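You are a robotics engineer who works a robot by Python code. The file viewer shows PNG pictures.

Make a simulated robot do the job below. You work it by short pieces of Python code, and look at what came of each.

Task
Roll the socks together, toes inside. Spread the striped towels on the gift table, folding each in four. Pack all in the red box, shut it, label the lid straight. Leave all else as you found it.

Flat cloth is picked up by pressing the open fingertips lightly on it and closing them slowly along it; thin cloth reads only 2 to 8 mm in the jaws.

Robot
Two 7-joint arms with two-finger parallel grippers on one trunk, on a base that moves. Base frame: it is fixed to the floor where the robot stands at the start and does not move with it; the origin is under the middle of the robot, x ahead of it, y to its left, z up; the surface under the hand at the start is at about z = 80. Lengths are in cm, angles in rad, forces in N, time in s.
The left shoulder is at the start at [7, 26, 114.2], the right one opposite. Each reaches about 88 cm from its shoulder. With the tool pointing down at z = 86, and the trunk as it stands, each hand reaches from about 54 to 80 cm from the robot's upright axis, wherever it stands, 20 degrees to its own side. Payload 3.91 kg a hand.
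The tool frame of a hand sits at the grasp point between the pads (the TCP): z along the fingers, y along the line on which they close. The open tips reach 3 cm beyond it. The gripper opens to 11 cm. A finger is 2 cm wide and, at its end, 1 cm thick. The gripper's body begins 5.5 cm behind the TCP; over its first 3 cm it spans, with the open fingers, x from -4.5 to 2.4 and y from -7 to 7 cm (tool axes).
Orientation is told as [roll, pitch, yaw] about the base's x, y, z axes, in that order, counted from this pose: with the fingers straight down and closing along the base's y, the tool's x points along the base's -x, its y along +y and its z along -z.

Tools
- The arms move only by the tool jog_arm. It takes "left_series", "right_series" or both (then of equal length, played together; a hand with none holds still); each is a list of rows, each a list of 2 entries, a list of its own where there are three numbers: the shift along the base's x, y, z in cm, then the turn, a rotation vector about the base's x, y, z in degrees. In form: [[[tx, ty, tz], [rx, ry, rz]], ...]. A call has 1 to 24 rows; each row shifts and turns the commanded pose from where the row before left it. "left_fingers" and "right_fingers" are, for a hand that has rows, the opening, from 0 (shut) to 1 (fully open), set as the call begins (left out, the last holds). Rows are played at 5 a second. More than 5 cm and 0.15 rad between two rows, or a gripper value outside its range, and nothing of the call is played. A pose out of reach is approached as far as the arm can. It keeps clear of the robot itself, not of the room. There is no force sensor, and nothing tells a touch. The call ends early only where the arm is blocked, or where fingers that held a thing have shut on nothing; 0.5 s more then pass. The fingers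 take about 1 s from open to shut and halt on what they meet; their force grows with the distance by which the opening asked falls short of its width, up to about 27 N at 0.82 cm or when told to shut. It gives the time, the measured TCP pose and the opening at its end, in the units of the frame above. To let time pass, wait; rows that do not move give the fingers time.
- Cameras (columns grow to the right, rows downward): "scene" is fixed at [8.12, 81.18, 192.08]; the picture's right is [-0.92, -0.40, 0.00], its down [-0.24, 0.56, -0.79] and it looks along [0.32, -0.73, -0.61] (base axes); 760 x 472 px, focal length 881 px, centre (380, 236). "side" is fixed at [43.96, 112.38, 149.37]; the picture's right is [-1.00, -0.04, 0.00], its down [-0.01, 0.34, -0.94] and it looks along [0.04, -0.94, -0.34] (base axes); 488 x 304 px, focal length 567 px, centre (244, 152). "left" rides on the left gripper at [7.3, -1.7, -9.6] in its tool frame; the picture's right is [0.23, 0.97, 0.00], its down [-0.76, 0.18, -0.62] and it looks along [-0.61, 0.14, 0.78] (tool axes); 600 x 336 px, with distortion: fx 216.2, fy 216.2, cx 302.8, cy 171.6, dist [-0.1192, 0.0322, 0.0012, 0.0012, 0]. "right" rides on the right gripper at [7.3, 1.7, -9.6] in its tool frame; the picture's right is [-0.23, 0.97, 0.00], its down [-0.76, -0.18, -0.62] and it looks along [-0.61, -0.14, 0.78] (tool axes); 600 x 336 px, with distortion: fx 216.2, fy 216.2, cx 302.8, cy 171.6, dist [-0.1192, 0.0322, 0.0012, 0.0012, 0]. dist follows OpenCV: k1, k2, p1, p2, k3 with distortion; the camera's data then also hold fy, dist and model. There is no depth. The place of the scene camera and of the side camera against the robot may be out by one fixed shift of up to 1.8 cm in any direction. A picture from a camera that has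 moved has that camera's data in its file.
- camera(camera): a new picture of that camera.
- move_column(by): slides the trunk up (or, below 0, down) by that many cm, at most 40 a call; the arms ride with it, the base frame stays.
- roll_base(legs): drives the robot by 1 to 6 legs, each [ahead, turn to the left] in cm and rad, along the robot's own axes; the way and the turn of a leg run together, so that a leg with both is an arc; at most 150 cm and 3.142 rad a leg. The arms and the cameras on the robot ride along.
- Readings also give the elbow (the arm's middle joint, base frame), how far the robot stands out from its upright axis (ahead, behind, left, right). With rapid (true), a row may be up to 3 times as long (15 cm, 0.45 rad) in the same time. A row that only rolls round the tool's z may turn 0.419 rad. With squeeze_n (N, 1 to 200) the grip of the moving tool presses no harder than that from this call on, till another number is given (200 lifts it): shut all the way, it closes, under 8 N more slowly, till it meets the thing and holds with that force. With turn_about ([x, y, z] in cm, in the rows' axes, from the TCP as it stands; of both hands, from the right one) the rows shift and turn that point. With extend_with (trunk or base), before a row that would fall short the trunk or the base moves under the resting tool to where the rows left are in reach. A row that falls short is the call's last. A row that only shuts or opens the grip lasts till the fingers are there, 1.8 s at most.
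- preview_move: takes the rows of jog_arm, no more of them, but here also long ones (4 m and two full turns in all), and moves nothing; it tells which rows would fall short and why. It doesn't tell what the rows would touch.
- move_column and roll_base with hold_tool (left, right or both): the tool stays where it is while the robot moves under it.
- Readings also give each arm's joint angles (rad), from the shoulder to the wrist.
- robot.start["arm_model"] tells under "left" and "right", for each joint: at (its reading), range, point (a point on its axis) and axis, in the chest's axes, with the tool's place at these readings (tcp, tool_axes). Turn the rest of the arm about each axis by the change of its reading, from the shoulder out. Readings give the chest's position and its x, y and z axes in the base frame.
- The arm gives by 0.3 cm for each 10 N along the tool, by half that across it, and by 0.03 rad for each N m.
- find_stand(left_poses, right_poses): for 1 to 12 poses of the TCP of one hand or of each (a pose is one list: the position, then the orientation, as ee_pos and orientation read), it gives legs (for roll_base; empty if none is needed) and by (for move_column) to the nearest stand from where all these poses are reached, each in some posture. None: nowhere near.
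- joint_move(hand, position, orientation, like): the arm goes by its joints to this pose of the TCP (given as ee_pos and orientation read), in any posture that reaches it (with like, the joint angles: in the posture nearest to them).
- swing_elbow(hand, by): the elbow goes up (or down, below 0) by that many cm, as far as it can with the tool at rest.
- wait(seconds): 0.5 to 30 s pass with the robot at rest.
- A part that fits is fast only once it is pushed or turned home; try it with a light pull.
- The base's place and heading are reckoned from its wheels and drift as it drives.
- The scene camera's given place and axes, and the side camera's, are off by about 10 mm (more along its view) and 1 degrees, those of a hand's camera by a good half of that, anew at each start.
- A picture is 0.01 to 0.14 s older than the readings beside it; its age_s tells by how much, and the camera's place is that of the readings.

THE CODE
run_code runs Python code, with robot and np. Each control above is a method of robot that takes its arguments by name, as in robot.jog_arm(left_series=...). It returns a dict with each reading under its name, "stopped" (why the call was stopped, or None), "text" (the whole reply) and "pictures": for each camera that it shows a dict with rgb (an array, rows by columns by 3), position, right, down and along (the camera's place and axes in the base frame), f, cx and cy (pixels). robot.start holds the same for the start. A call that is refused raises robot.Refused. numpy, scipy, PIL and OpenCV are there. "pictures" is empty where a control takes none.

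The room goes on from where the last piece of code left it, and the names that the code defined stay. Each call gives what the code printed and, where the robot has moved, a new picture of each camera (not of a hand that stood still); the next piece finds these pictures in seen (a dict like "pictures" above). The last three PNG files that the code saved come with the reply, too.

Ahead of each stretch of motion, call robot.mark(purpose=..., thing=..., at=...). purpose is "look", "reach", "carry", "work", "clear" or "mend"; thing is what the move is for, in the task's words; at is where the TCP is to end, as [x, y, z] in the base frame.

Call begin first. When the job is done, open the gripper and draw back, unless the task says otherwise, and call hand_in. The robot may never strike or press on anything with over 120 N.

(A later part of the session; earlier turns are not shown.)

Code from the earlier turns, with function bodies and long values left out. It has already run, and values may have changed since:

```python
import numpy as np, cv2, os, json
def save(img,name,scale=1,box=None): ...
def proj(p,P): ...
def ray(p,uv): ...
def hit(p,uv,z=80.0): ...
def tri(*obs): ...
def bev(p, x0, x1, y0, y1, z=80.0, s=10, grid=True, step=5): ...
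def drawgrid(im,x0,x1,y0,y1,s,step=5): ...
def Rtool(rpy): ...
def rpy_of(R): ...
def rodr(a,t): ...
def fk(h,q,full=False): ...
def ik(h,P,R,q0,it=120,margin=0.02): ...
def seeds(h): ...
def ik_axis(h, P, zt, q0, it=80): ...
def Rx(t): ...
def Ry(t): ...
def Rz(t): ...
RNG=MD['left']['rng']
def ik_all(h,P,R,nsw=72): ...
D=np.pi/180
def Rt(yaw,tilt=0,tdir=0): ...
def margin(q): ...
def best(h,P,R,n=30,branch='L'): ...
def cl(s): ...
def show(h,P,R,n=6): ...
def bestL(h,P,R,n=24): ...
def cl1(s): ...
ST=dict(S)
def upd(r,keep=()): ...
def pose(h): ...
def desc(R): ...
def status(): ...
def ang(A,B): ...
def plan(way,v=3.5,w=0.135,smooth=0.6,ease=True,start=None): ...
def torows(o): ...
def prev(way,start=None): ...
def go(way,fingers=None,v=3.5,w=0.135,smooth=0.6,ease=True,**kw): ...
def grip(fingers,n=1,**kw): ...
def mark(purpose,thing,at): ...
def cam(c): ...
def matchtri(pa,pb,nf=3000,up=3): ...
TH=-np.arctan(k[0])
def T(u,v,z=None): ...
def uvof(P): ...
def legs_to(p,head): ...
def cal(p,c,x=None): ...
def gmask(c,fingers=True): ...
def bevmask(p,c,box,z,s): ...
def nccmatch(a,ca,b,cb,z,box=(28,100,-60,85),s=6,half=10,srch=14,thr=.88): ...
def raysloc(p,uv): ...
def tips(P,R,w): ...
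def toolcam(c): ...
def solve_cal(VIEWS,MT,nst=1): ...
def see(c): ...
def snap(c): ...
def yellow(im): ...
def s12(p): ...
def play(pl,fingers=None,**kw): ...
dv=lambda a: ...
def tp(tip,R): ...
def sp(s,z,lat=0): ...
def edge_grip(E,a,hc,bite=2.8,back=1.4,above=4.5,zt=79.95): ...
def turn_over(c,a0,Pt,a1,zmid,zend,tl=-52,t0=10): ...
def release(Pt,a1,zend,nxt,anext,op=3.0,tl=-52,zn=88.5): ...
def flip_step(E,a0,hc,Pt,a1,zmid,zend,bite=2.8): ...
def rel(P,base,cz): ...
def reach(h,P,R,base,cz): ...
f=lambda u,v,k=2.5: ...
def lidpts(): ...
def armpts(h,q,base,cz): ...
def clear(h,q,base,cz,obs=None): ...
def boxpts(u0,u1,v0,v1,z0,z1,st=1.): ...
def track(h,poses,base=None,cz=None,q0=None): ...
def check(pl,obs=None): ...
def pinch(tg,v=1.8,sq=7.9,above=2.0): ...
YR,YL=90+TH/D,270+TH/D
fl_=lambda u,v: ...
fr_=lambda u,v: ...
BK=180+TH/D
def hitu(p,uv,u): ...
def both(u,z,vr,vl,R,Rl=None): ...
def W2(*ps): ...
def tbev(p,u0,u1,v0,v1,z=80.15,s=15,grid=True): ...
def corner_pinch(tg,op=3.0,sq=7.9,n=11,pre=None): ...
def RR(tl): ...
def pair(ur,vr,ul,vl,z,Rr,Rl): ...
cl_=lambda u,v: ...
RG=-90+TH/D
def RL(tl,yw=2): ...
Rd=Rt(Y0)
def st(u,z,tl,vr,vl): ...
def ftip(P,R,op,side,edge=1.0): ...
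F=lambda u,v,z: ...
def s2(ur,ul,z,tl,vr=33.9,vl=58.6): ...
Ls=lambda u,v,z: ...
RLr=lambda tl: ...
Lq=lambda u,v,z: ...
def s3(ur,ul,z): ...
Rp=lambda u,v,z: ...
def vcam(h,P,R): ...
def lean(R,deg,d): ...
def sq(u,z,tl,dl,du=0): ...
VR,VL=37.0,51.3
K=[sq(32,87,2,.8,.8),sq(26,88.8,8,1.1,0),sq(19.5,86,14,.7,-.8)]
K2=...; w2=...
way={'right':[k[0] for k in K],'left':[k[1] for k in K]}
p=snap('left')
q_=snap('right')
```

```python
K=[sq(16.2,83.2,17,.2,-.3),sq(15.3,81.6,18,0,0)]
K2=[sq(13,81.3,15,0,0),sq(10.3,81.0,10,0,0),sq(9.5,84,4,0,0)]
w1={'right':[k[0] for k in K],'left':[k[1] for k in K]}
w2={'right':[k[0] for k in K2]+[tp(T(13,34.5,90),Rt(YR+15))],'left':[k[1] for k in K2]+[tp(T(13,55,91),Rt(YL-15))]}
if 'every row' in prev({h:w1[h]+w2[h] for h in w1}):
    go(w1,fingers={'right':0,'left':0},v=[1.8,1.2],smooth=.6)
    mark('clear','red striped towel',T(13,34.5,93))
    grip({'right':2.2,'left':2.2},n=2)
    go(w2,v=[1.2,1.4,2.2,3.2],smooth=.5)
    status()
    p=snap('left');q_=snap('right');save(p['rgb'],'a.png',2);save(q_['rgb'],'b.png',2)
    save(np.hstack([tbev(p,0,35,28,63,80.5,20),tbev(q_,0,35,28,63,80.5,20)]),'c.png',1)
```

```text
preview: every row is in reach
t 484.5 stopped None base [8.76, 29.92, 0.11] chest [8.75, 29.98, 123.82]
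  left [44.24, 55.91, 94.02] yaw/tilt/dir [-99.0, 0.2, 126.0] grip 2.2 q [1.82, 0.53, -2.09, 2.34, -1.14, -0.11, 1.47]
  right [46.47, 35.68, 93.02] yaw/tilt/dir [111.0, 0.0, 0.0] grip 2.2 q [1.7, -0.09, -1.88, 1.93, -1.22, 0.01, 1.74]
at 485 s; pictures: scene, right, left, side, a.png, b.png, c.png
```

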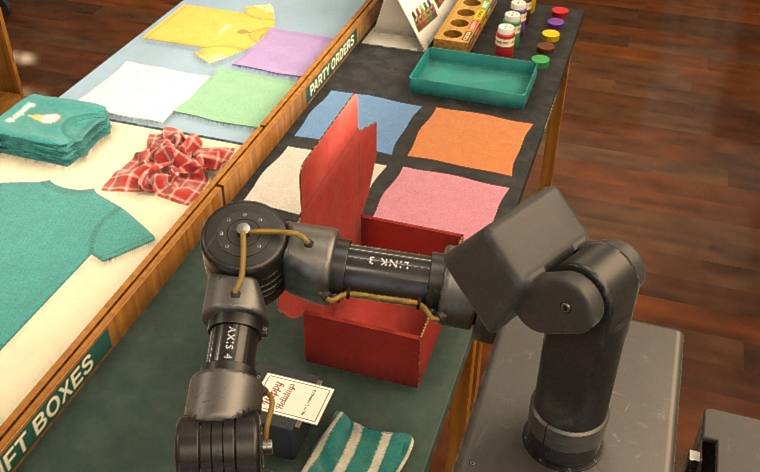

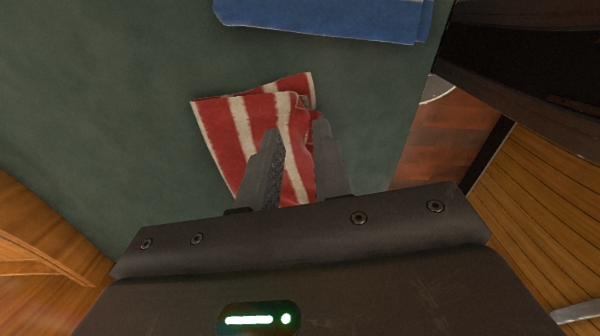

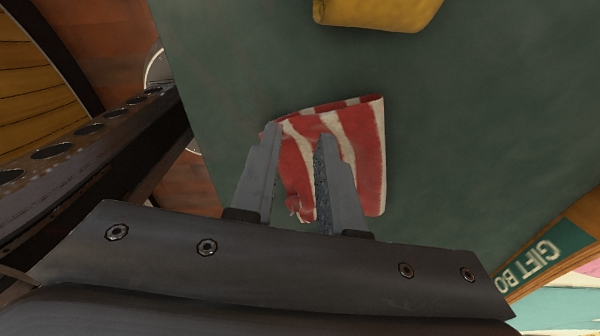

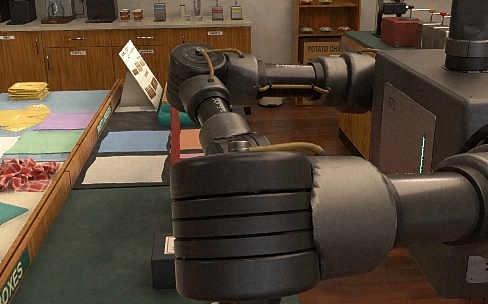

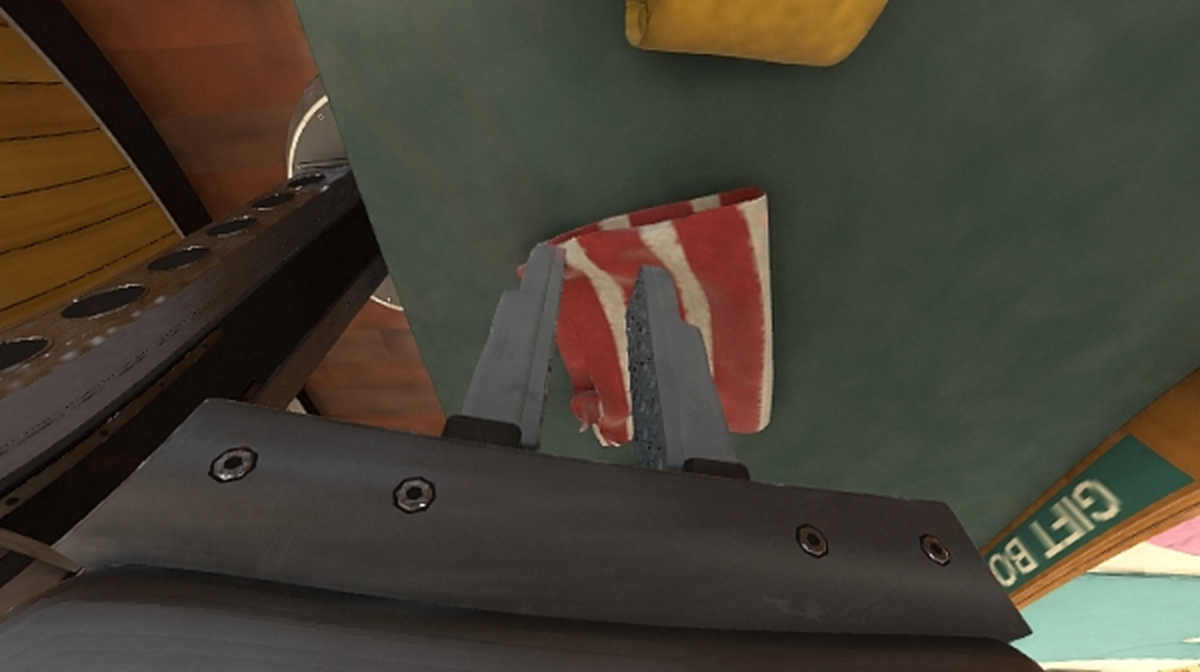

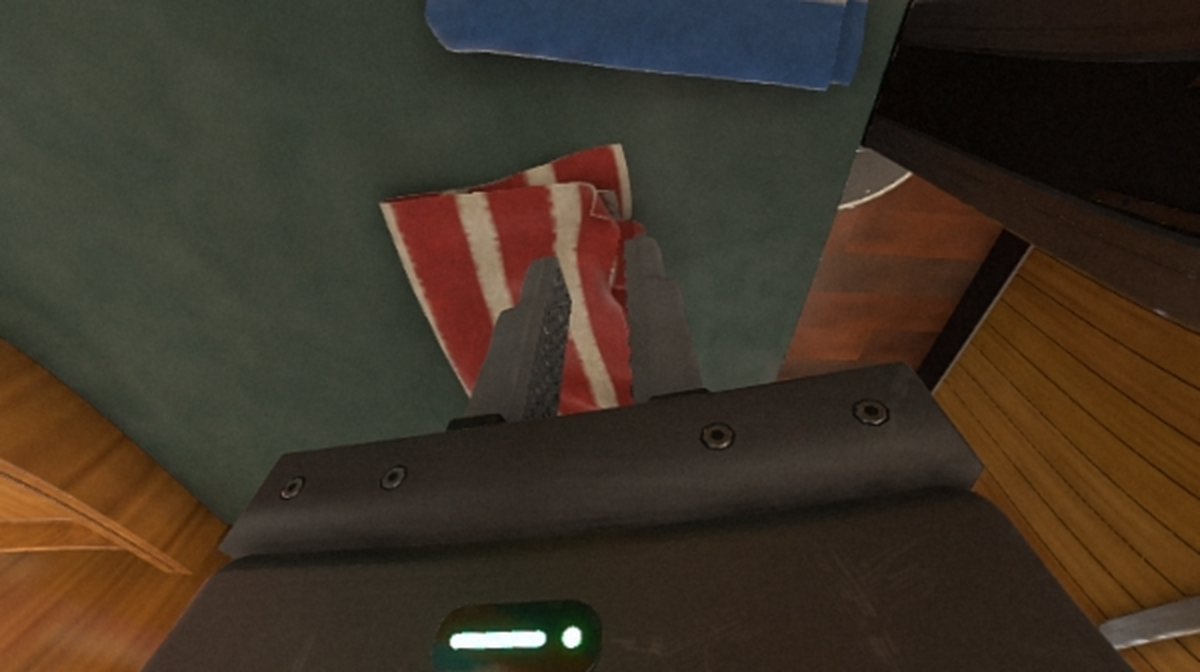

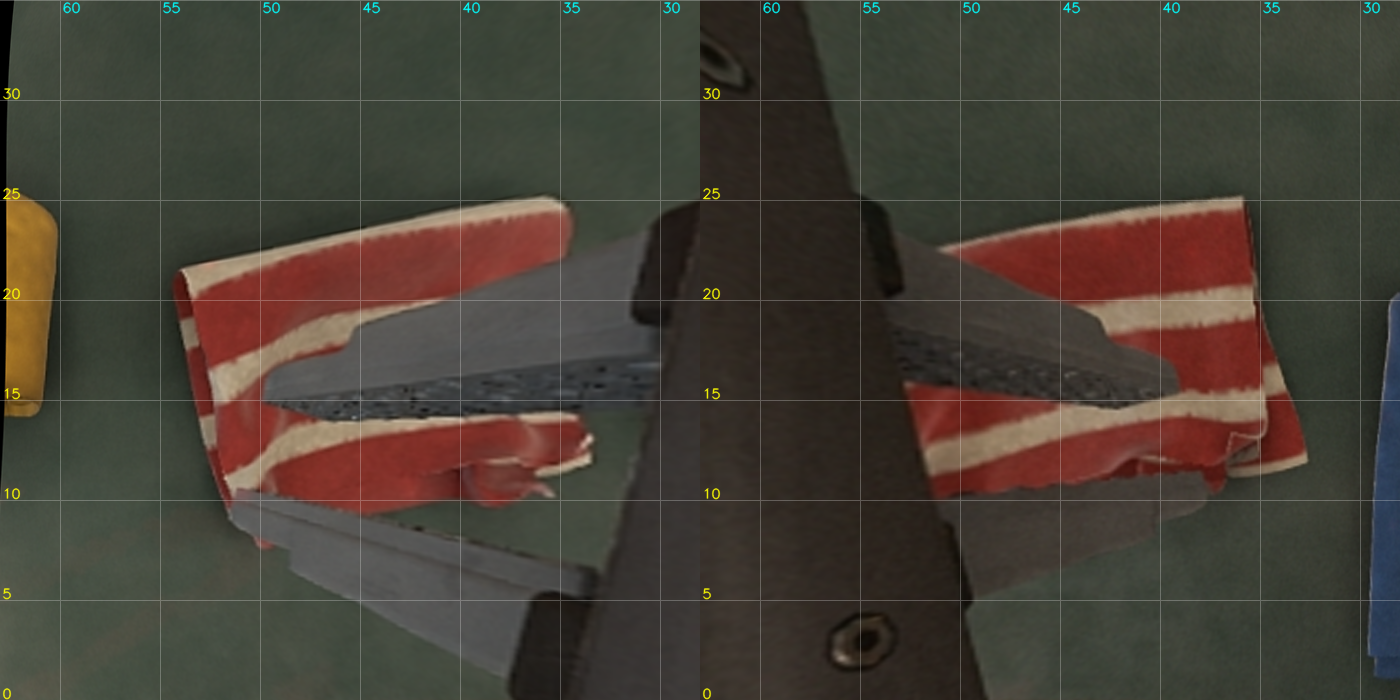

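```python
save(q_['rgb'],'a.png',10,(255,60,345,170));save(p['rgb'],'b.png',8,(250,110,345,235))
```

```text
at 485 s; pictures: a.png, b.png
```

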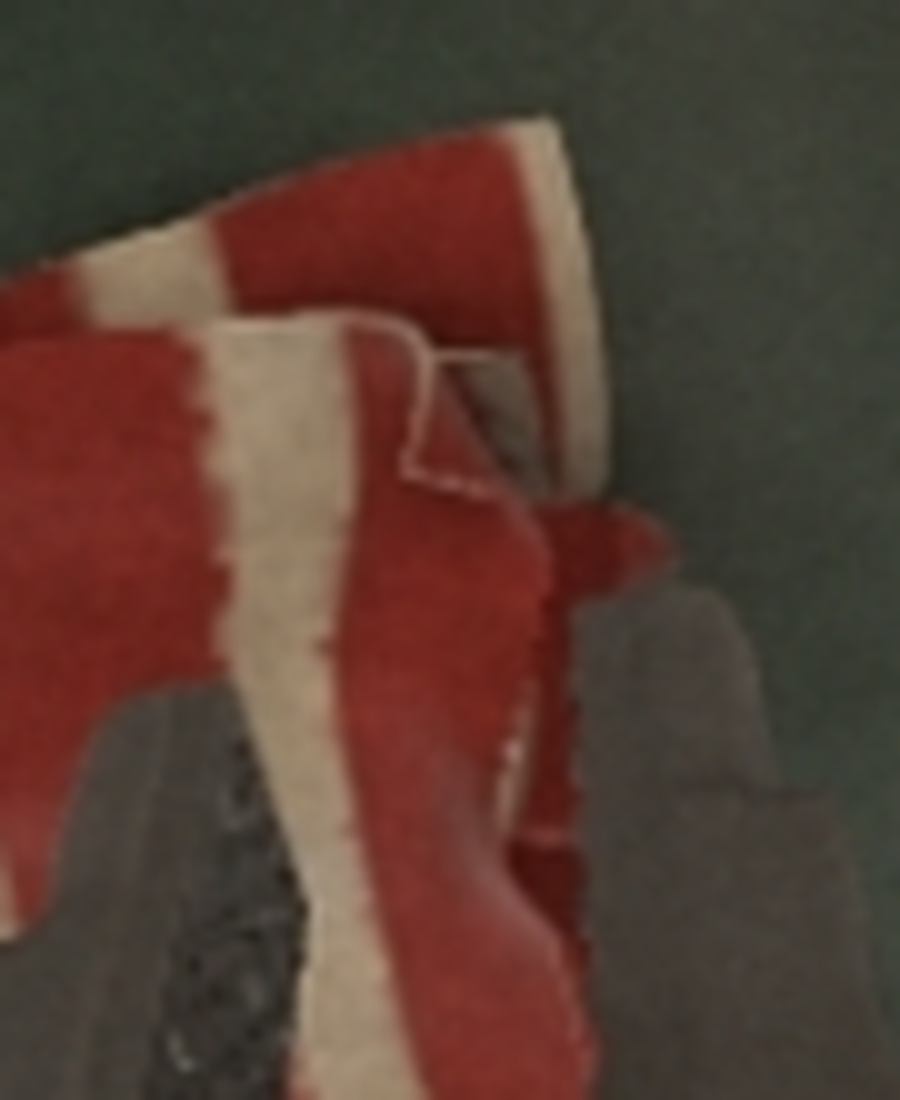

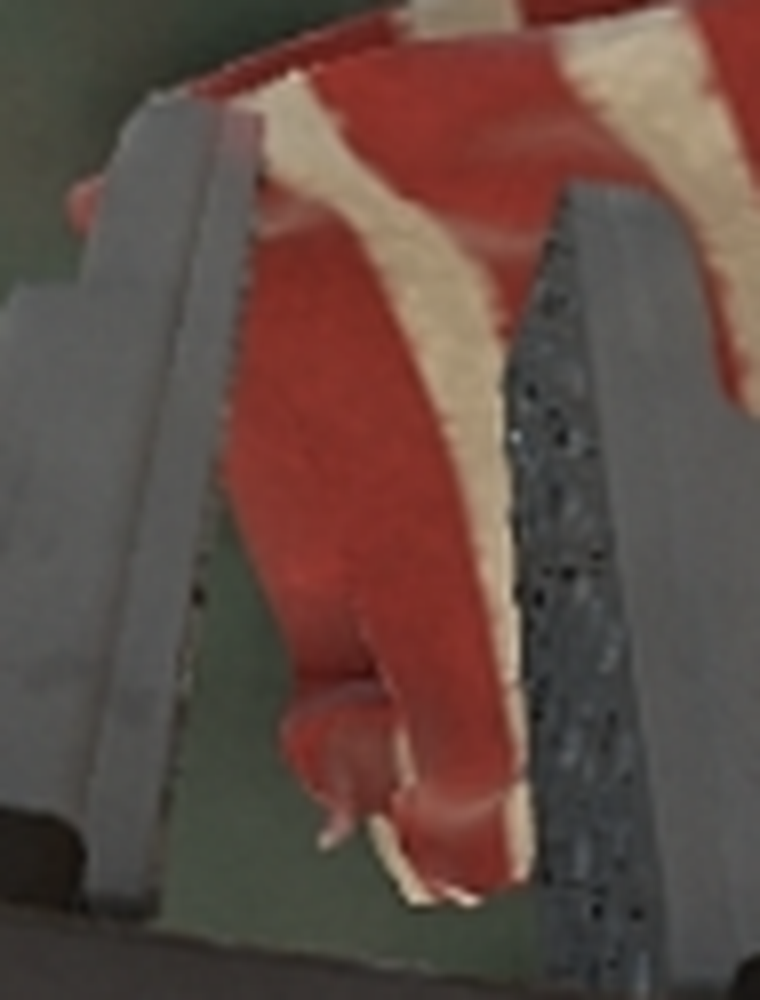

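```python
for nm,a,b in [('third',(290.6,215.6),(323,114.5)),('third b',(290.6,215.6),(317,110.5)),('bottom',(302,223),(310.3,72)),('top',(307,221.5),(295.5,107)),('top b',(299,211),(295.5,107))]:
    X_,e_=tri((p,a),(q_,b));print(nm,uvof(X_).round(1),e_)
for nm,b in [('bottom',(310.3,72)),('second',(307.3,95.3)),('third',(323,114.5)),('top',(295.5,107))]:
    print(nm,[uvof(hit(q_,b,z)).round(1).tolist() for z in (80.2,81,82)])
```

```text
third [10.4 36.7 81.7] [0.07 0.07]
third b [10.7 36.4 81.4] [0.27 0.27]
bottom [11.9 32.8 80.1] [0.09 0.09]
top [13.1 35.8 82.2] [0.16 0.16]
top b [12.5 36.4 80.6] [0.79 0.79]
bottom [[11.8, 32.7, 80.2], [11.9, 32.5, 81.0], [11.9, 32.3, 82.0]]
second [[12.1, 35.2, 80.2], [12.1, 34.9, 81.0], [12.1, 34.6, 82.0]]
third [[10.2, 37.3, 80.2], [10.3, 37.0, 81.0], [10.4, 36.6, 82.0]]
top [[13.3, 36.5, 80.2], [13.3, 36.2, 81.0], [13.2, 35.8, 82.0]]
at 485 s; pictures: none, as the robot has not moved
```

```python
b0=ST['robot x, y, heading'];print(b0,ST['chest position'])
Rg_=Rt(198,6,RG+12)
for dh in (0,8,12,15,18,22,26):
    b=[b0[0],b0[1],b0[2]+dh*D]
    print(dh,[reach('right',*tp(T(*t),Rg_),b,124) for t in [(15.2,52,80),(15.2,52,86),(15.8,48.8,80),(16,44,98)]],
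      'socks',reach('left',*tp(T(19,65,80.3),Rd),b,124),
      'box',[reach('right',*tp(T(*t),Rd),b,124) for t in [(15,-43,97),(15,-24,82),(15,-20,108.5)]])
for dh in (0,-10,-20):
    b=[b0[0],b0[1],b0[2]+dh*D]
    print(dh,'box',[reach('right',*tp(T(*t),Rd),b,124) for t in [(15,-43,97),(15,-24,82),(15,-20,108.5)]],'blue',reach('right',*tp(T(19,22,80),Rt(96,6,BK)),b,124))
```

```text
[8.76, 29.92, 0.11] [8.75, 29.98, 123.82]
0 [-1.0, -1.0, -1.0, 0.02] socks 0.41 box [0.08, 0.4, -1.0]
8 [0.0, -1.0, 0.01, 0.17] socks 0.41 box [-1.0, -1.0, -1.0]
12 [0.01, 0.01, 0.1, 0.23] socks 0.41 box [-1.0, -1.0, -1.0]
15 [0.07, 0.08, 0.14, 0.29] socks 0.41 box [-1.0, -1.0, -1.0]
18 [0.11, 0.13, 0.2, 0.32] socks 0.41 box [-1.0, -1.0, -1.0]
22 [0.2, 0.21, 0.26, 0.39] socks 0.41 box [-1.0, -1.0, -1.0]
26 [0.26, 0.27, 0.31, 0.42] socks 0.41 box [-1.0, -1.0, -1.0]
0 box [0.08, 0.4, -1.0] blue 0.41
-10 box [0.11, 0.41, 0.11] blue 0.38
-20 box [-1.0, 0.41, 0.21] blue 0.2
at 485 s; pictures: none, as the robot has not moved
```

```python
print(RNG)
for cz_ in (124,132):
  for dh in (0,-5,-10,-15):
    b=[b0[0],b0[1],b0[2]+dh*D]
    print(cz_,dh,'hi',[reach('right',*tp(T(14,v_,108.5),Rd),b,cz_) for v_ in (20,5,-10,-20,-30,-40)],'lo',[reach('right',*tp(T(15,v_,z_),Rd),b,cz_) for v_,z_ in ((-43,97),(-35,91),(-24,82),(-20,84),(-20,95))])
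```

```text
[[-1.15192  2.96706]
 [-0.40143  2.56563]
 [-2.56563  2.56563]
 [ 0.03491  2.51327]
 [-1.46608  1.46608]
 [-2.00713  2.00713]
 [-3.00197  3.00197]]
124 0 hi [0.25, 0.15, 0.11, -1.0, -1.0, -1.0] lo [0.08, 0.17, 0.4, 0.31, 0.11]
124 -5 hi [0.34, 0.24, 0.16, 0.01, -1.0, -1.0] lo [0.11, 0.21, 0.41, 0.34, 0.21]
124 -10 hi [0.43, 0.33, 0.21, 0.11, 0.01, 0.0] lo [0.11, 0.25, 0.41, 0.38, 0.22]
124 -15 hi [0.45, 0.41, 0.27, 0.18, 0.11, 0.01] lo [0.11, 0.3, 0.41, 0.41, 0.31]
132 0 hi [0.23, 0.13, 0.12, 0.01, -1.0, -1.0] lo [0.21, 0.36, 0.51, 0.51, 0.29]
132 -5 hi [0.32, 0.22, 0.21, 0.11, 0.05, 0.03] lo [0.26, 0.4, 0.51, 0.51, 0.31]
132 -10 hi [0.41, 0.31, 0.26, 0.21, 0.11, 0.11] lo [0.26, 0.41, 0.51, 0.48, 0.31]
132 -15 hi [0.41, 0.4, 0.31, 0.21, 0.21, 0.11] lo [0.18, 0.4, 0.51, 0.46, 0.34]
at 485 s; pictures: none, as the robot has not moved
```

```python
for cz_ in (124,128,132):
    b=[b0[0],b0[1],b0[2]+20*D]
    print(cz_,'red',[reach('right',*tp(T(*t),Rg_),b,cz_) for t in [(15.2,52,80),(15.2,52,86),(15.8,48.8,80),(16,44,98)]])
    for dh in (-10,-13):
        b=[b0[0],b0[1],b0[2]+dh*D]
        print('   ',dh,'blue',reach('right',*tp(T(19,22,80),Rt(96,6,BK)),b,cz_),'green',reach('right',*tp(T(10.5,12,80),Rt(186,6,RG)),b,cz_),reach('right',*tp(T(11,9,92),Rt(186)),b,cz_),'socks',reach('left',*tp(T(19,65,80.3),Rd),b,cz_),
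         'hi',[reach('right',*tp(T(14,v_,108.5),Rd),b,cz_) for v_ in (5,-10,-20,-30)],'mid',[reach('right',*tp(T(15,v_,z_),Rd),b,cz_) for v_,z_ in ((-38,103),(-43,98),(-35,91))])
```

```text
124 red [0.16, 0.17, 0.22, 0.36]
    -10 blue 0.38 green 0.32 0.25 socks 0.41 hi [0.33, 0.21, 0.11, 0.01] mid [0.1, 0.11, 0.25]
    -13 blue 0.31 green 0.33 0.3 socks 0.41 hi [0.38, 0.23, 0.13, 0.09] mid [0.11, 0.11, 0.29]
128 red [0.15, 0.16, 0.21, 0.34]
    -10 blue 0.37 green 0.32 0.3 socks 0.42 hi [0.31, 0.21, 0.13, 0.11] mid [0.11, 0.21, 0.31]
    -13 blue 0.31 green 0.33 0.35 socks 0.44 hi [0.36, 0.27, 0.21, 0.11] mid [0.15, 0.21, 0.31]
132 red [0.16, 0.15, 0.21, 0.32]
    -10 blue 0.36 green 0.34 0.37 socks 0.51 hi [0.31, 0.26, 0.21, 0.11] mid [0.21, 0.23, 0.41]
    -13 blue 0.31 green 0.34 0.41 socks 0.51 hi [0.36, 0.31, 0.21, 0.16] mid [0.21, 0.21, 0.4]
at 485 s; pictures: none, as the robot has not moved
```

```python
mark('reach','red striped towel',T(15.2,52,83.2))
upd(robot.move_column(by=6.5))
r=upd(robot.roll_base(legs=[[0,20*D]]));print(r['stopped']);status()
print(uvof(pose('right')[0]).round(1),uvof(pose('left')[0]).round(1))
way={'right':[tp(T(14,50,92),Rt(165)),tp(T(15.2,52,86),Rg_)]}
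prev(way)
p=snap('left');q_=snap('right');save(np.hstack([tbev(p,0,35,28,75,80.5,16),tbev(q_,0,35,28,75,80.5,16)]),'c.png',1)
```

```text
None
t 488.1 stopped None base [8.69, 30.44, 0.454] chest [8.74, 29.97, 130.22]
  left [33.35, 66.44, 100.42] yaw/tilt/dir [-79.1, 0.3, 127.0] grip 2.2 q [1.83, 0.53, -2.11, 2.34, -1.13, -0.11, 1.47]
  right [42.27, 48.19, 99.49] yaw/tilt/dir [130.8, 0.1, 41.0] grip 2.2 q [1.71, -0.1, -1.9, 1.93, -1.21, 0.01, 1.75]
[10.1 47.4 99.5] [  3.1  66.5 100.4]
preview: every row is in reach
at 488 s; pictures: scene, right, left, side, c.png
```

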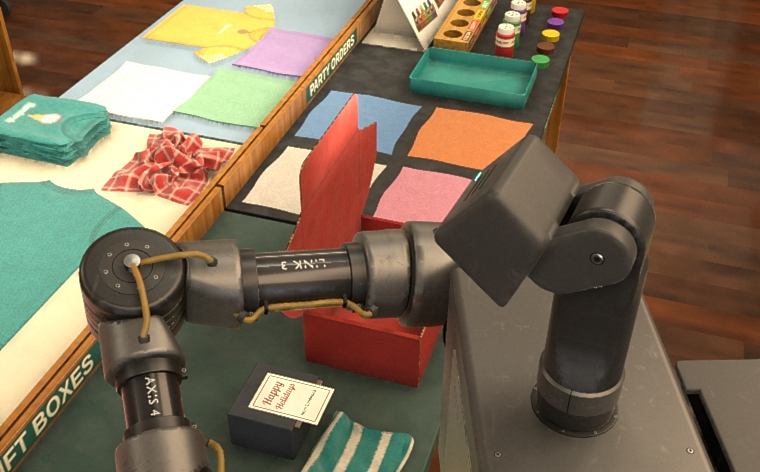

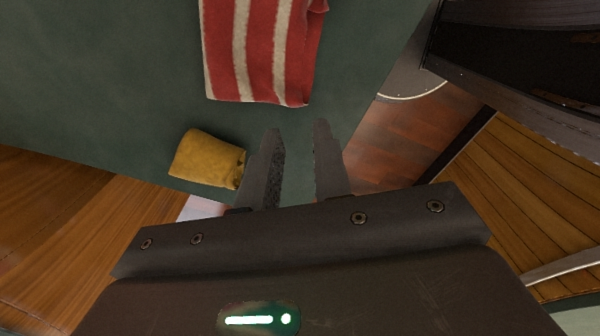

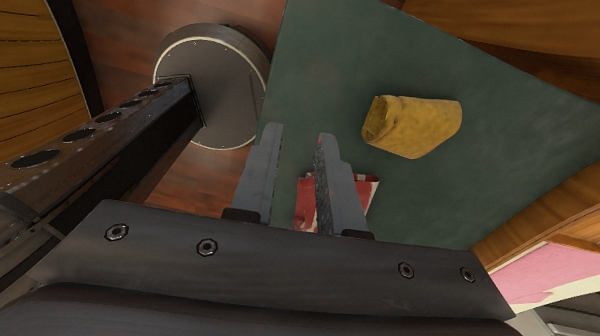

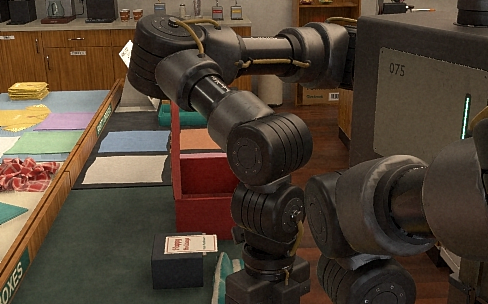

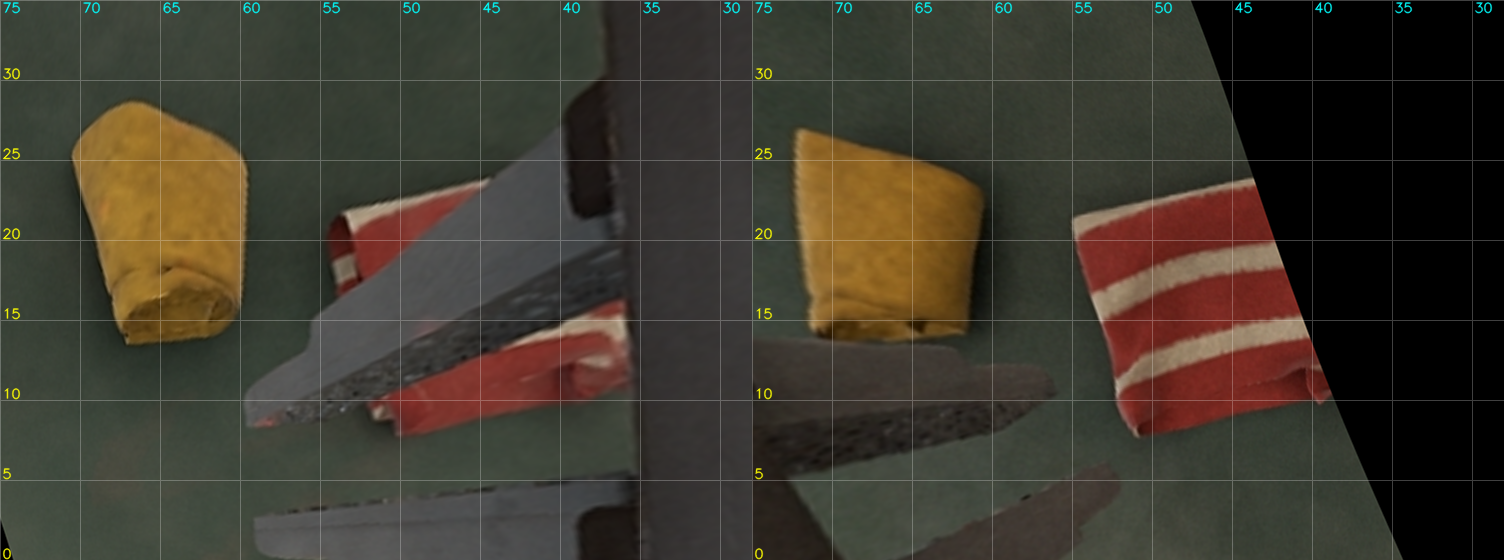

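```python
Rg_=Rt(200,2.5,RG+14);m_=dv(np.degrees(TH)+104)[:2]
mark('reach','red striped towel',T(15.8,48.9,83.2))
corner_pinch({'right':(T(15.1,51.6),Rg_,80.17,-2.75*m_)},op=6.2,n=14,pre={'right':[tp(T(13.5,50.3,91),Rt(170)),tp(T(15.1,51.6,85.5),Rg_)]})
grip({'right':0},squeeze_n=22);print(ST['right_grip_width'])
q_=snap('right');p=snap('left');save(q_['rgb'],'b.png',2);save(p['rgb'],'c.png',2)
```

```text
press {'right': [0.02, 0.02, 0.05]}
grip {'right': 1.83} press {'right': [0.02, -0.01, 0.09]} dt 3.2000000000000455
0.41
at 495 s; pictures: scene, right, side, a.png, b.png, c.png
```

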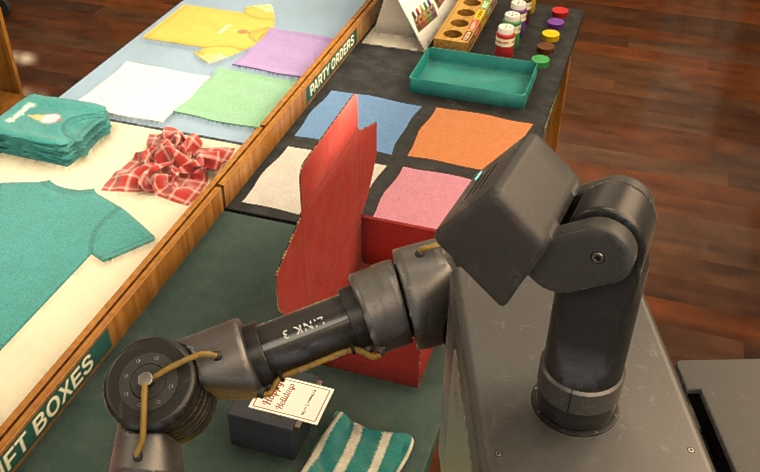

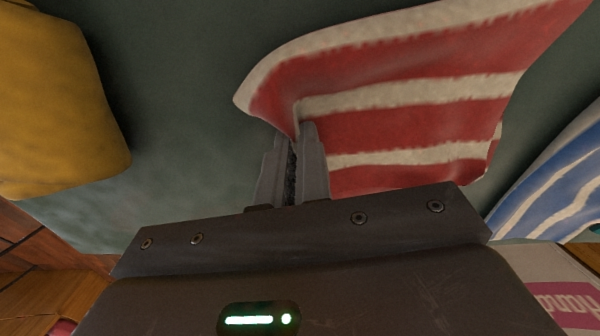

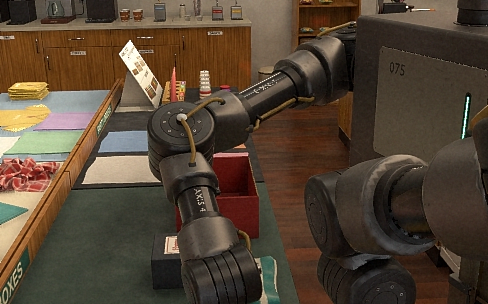

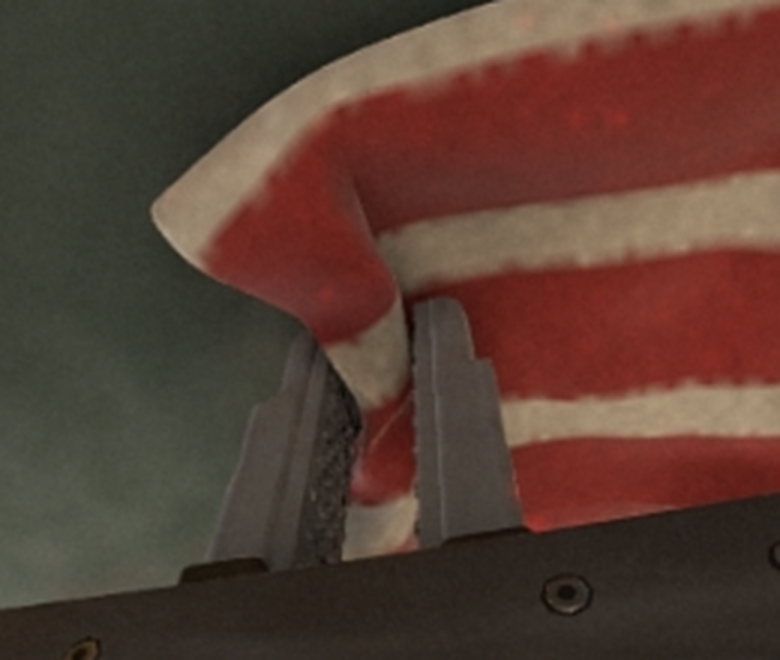

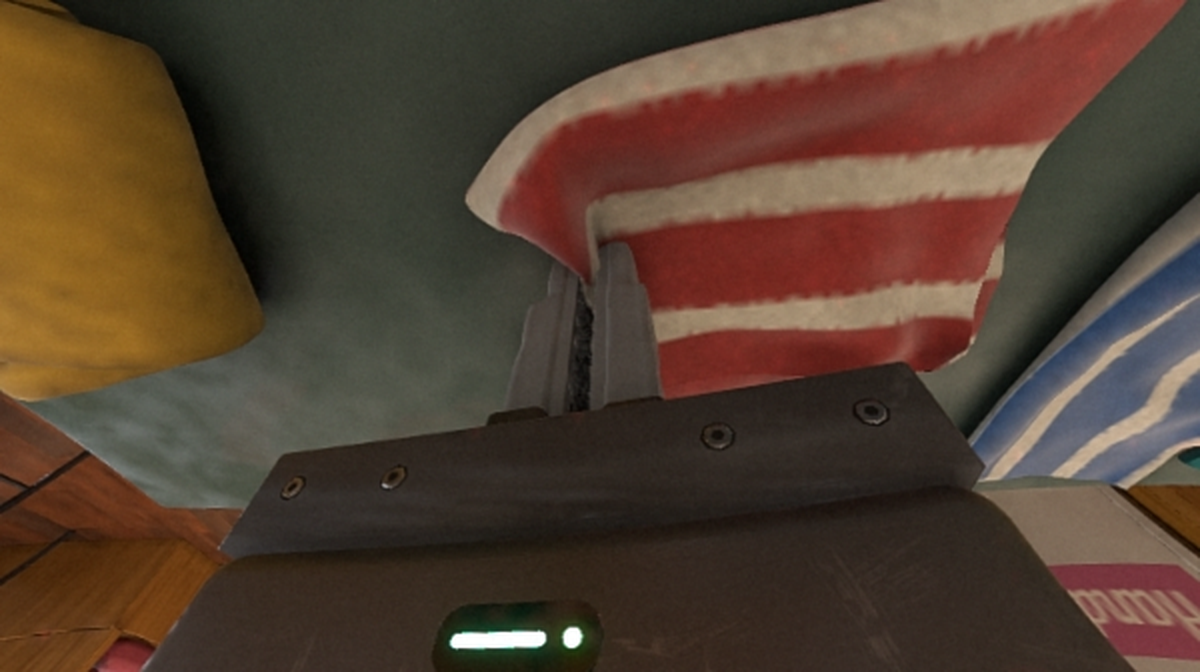

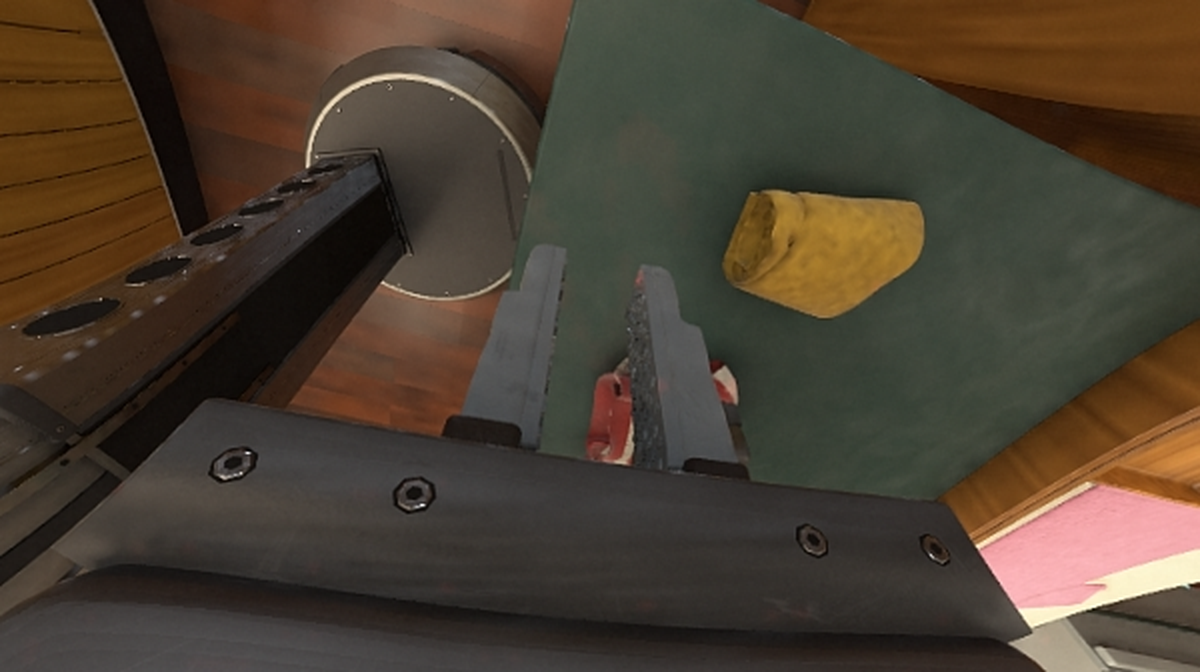

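```python
mark('carry','red striped towel',T(15,-24.5,85))
go({'right':[tp(T(16,47.8,86.5),Rt(198))]},fingers={'right':0},v=2.2)
print(ST['right_grip_width'])
q_=snap('right');p=snap('left');save(q_['rgb'],'b.png',2);save(p['rgb'],'c.png',8,(270,150,400,250))
```

```text
0.38
at 497 s; pictures: scene, right, side, b.png, c.png
```

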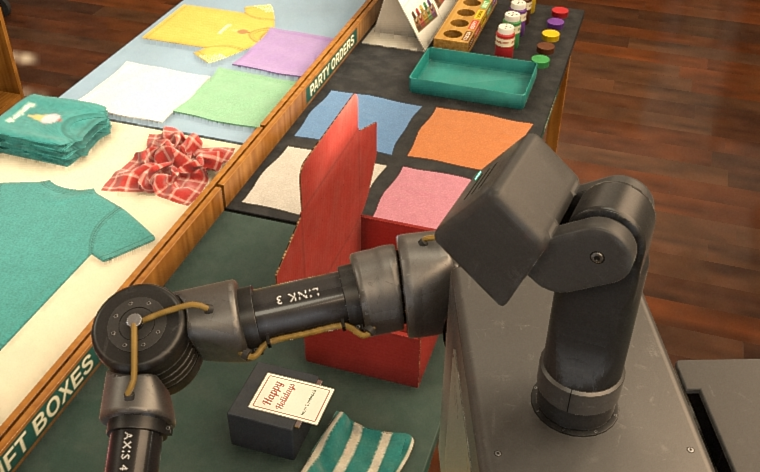

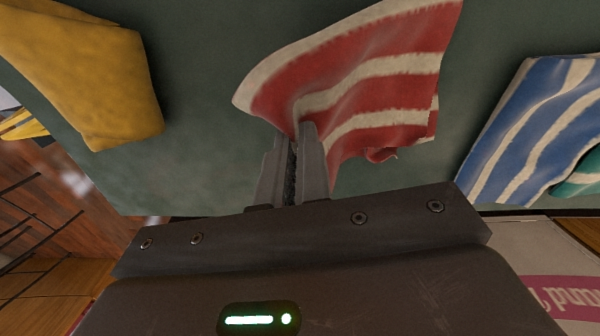

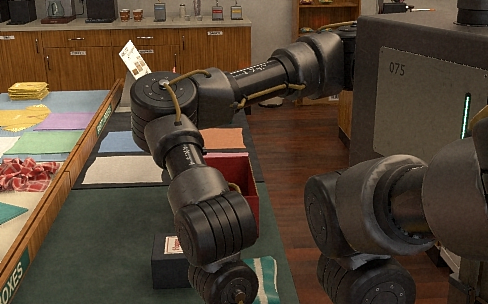

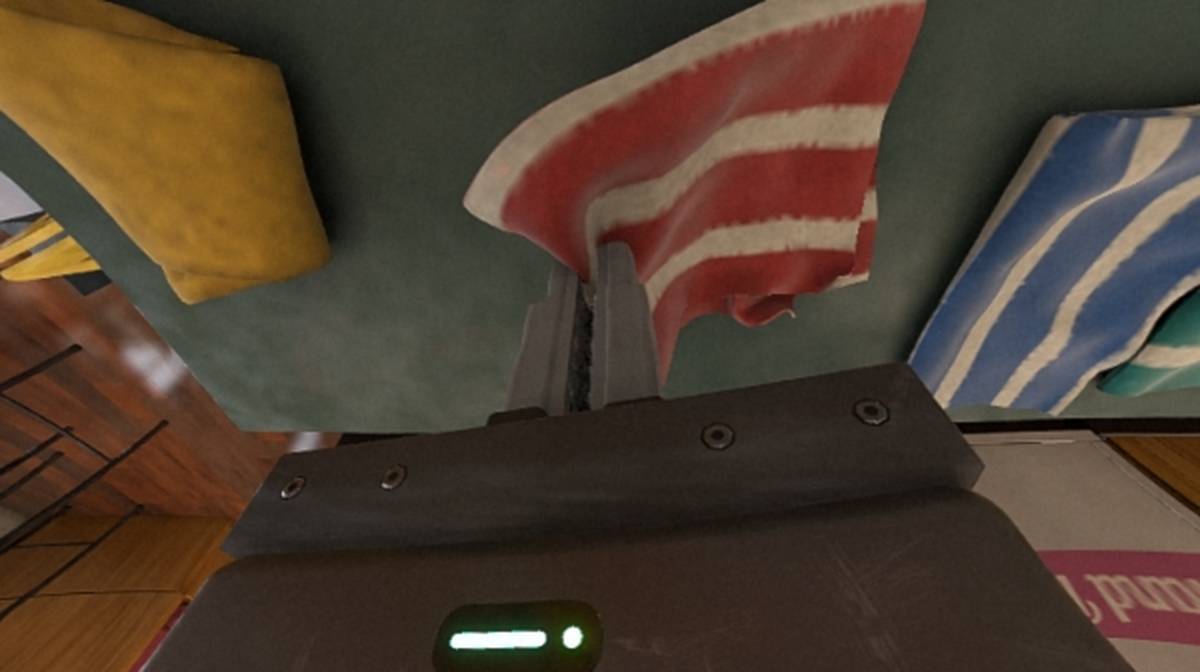

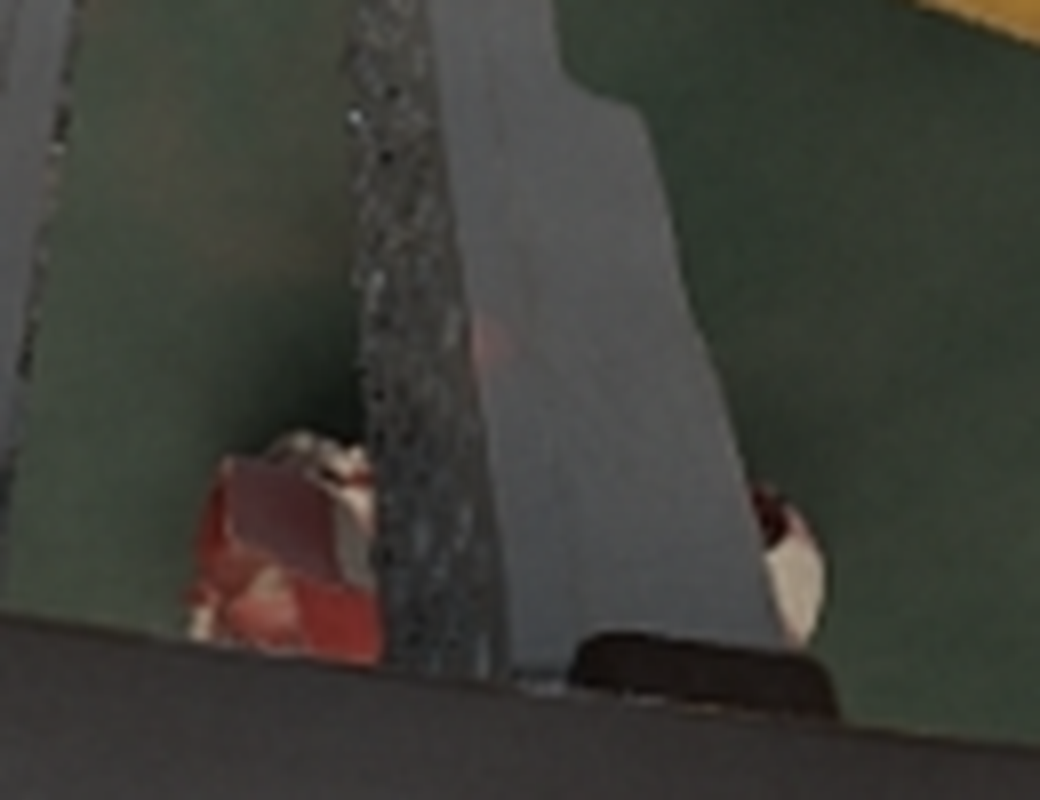

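```python
for nm,b in [('bottom',(435,139)),('third',(396.5,157)),('top',(427,130))]: print(nm,[uvof(hit(q_,b,z)).round(1).tolist() for z in (80.2,81.7)])
way={'right':[tp(T(16.3,44,94),Rt(202)),tp(T(16,42,100),Rt(210))]}
if 'every row' in prev(way):
    go(way,fingers={'right':0},v=3.0)
    print(ST['right_grip_width'])
    q_=snap('right');p=snap('left');save(q_['rgb'],'b.png',4,(180,20,440,230));save(p['rgb'],'c.png',2)
```

```text
bottom [[11.7, 33.5, 80.2], [12.6, 34.5, 81.7]]
third [[9.4, 37.2, 80.2], [10.4, 37.9, 81.7]]
top [[12.7, 34.7, 80.2], [13.5, 35.7, 81.7]]
preview: every row is in reach
0.38
at 499 s; pictures: scene, right, side, b.png, c.png
```

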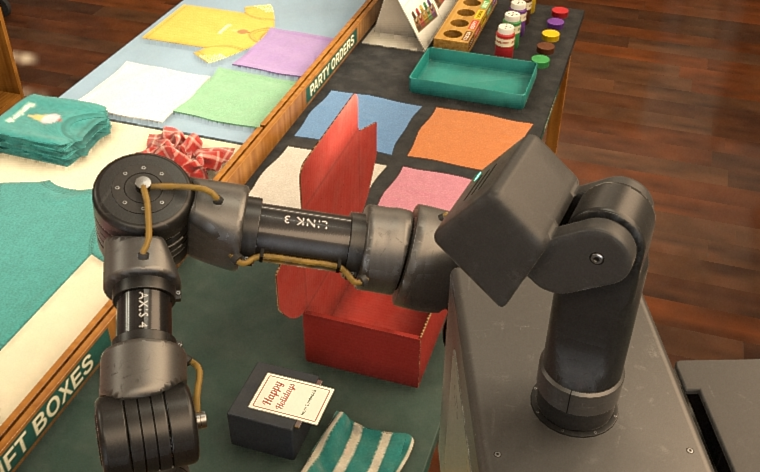

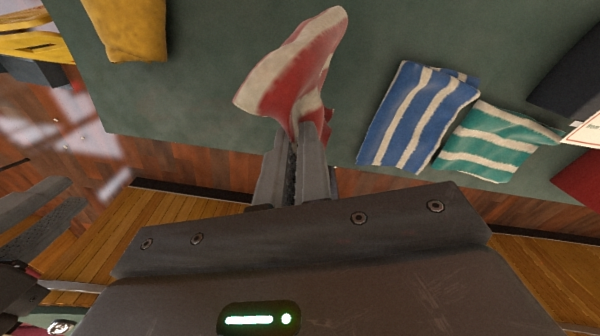

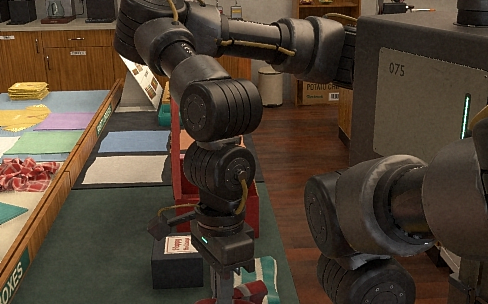

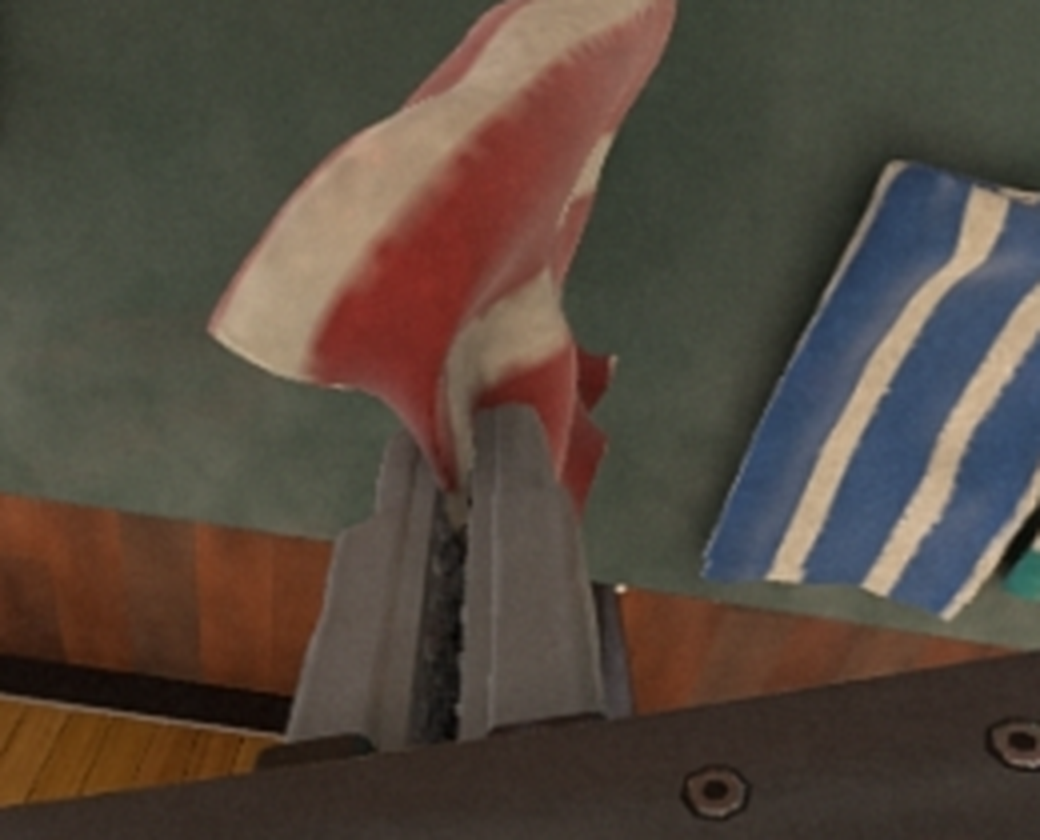

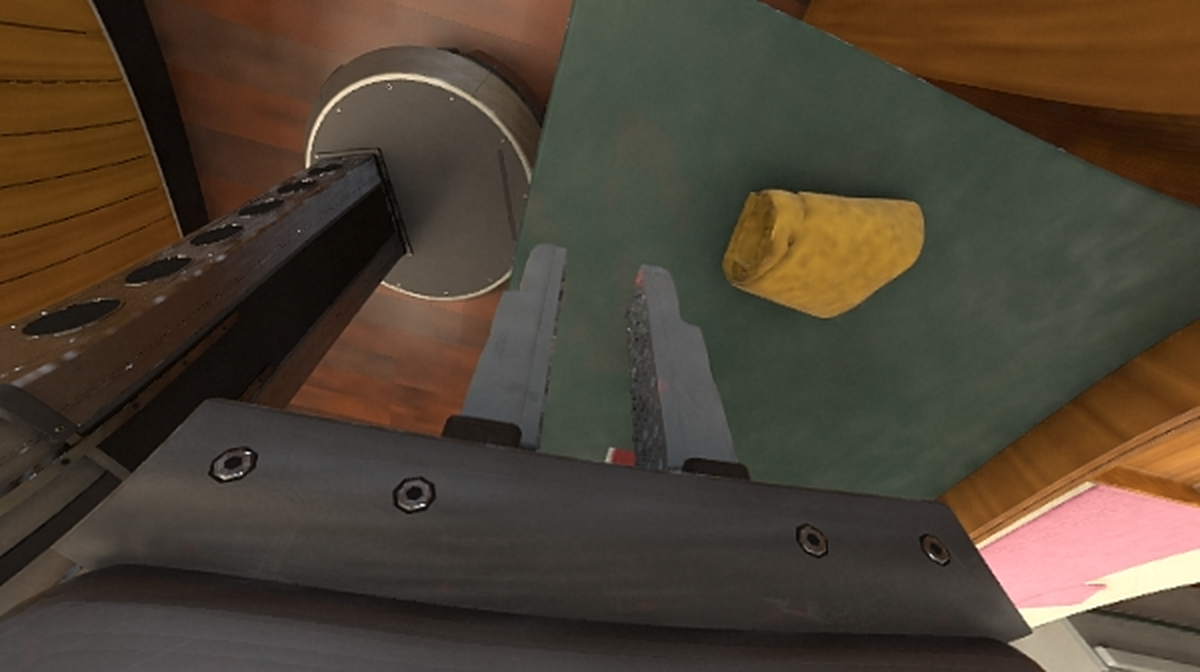

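```python
go({'right':[tp(T(15.3,39,105),Rt(216))]},fingers={'right':0},v=3.2)
r=upd(robot.roll_base(legs=[[0,-0.085-ST['robot x, y, heading'][2]]]));print(r['stopped']);status()
print(uvof(pose('right')[0]).round(1),uvof(pose('left')[0]).round(1))
q_=snap('right');s_=snap('side');c_=snap('scene');save(q_['rgb'],'a.png',2);save(s_['rgb'],'b.png',5,(130,150,330,304));save(c_['rgb'],'c.png',3,(220,172,520,472))
p=snap('left')
```

```text
None
t 503.2 stopped None base [8.92, 29.57, -0.078] chest [8.73, 29.93, 130.23]
  left [48.38, 48.95, 100.44] yaw/tilt/dir [-109.5, 0.2, 71.0] grip 2.2 q [1.83, 0.53, -2.1, 2.34, -1.13, -0.11, 1.47]
  right [48.16, 18.78, 108.01] yaw/tilt/dir [-174.2, 0.2, 141.0] grip 0.38 q [1.91, 0.2, -1.84, 2.16, -1.22, 0.17, 0.2]
[ 12.9  17.5 108. ] [ 16.2  47.5 100.4]
at 503 s; pictures: scene, right, left, side, a.png, b.png, c.png
```

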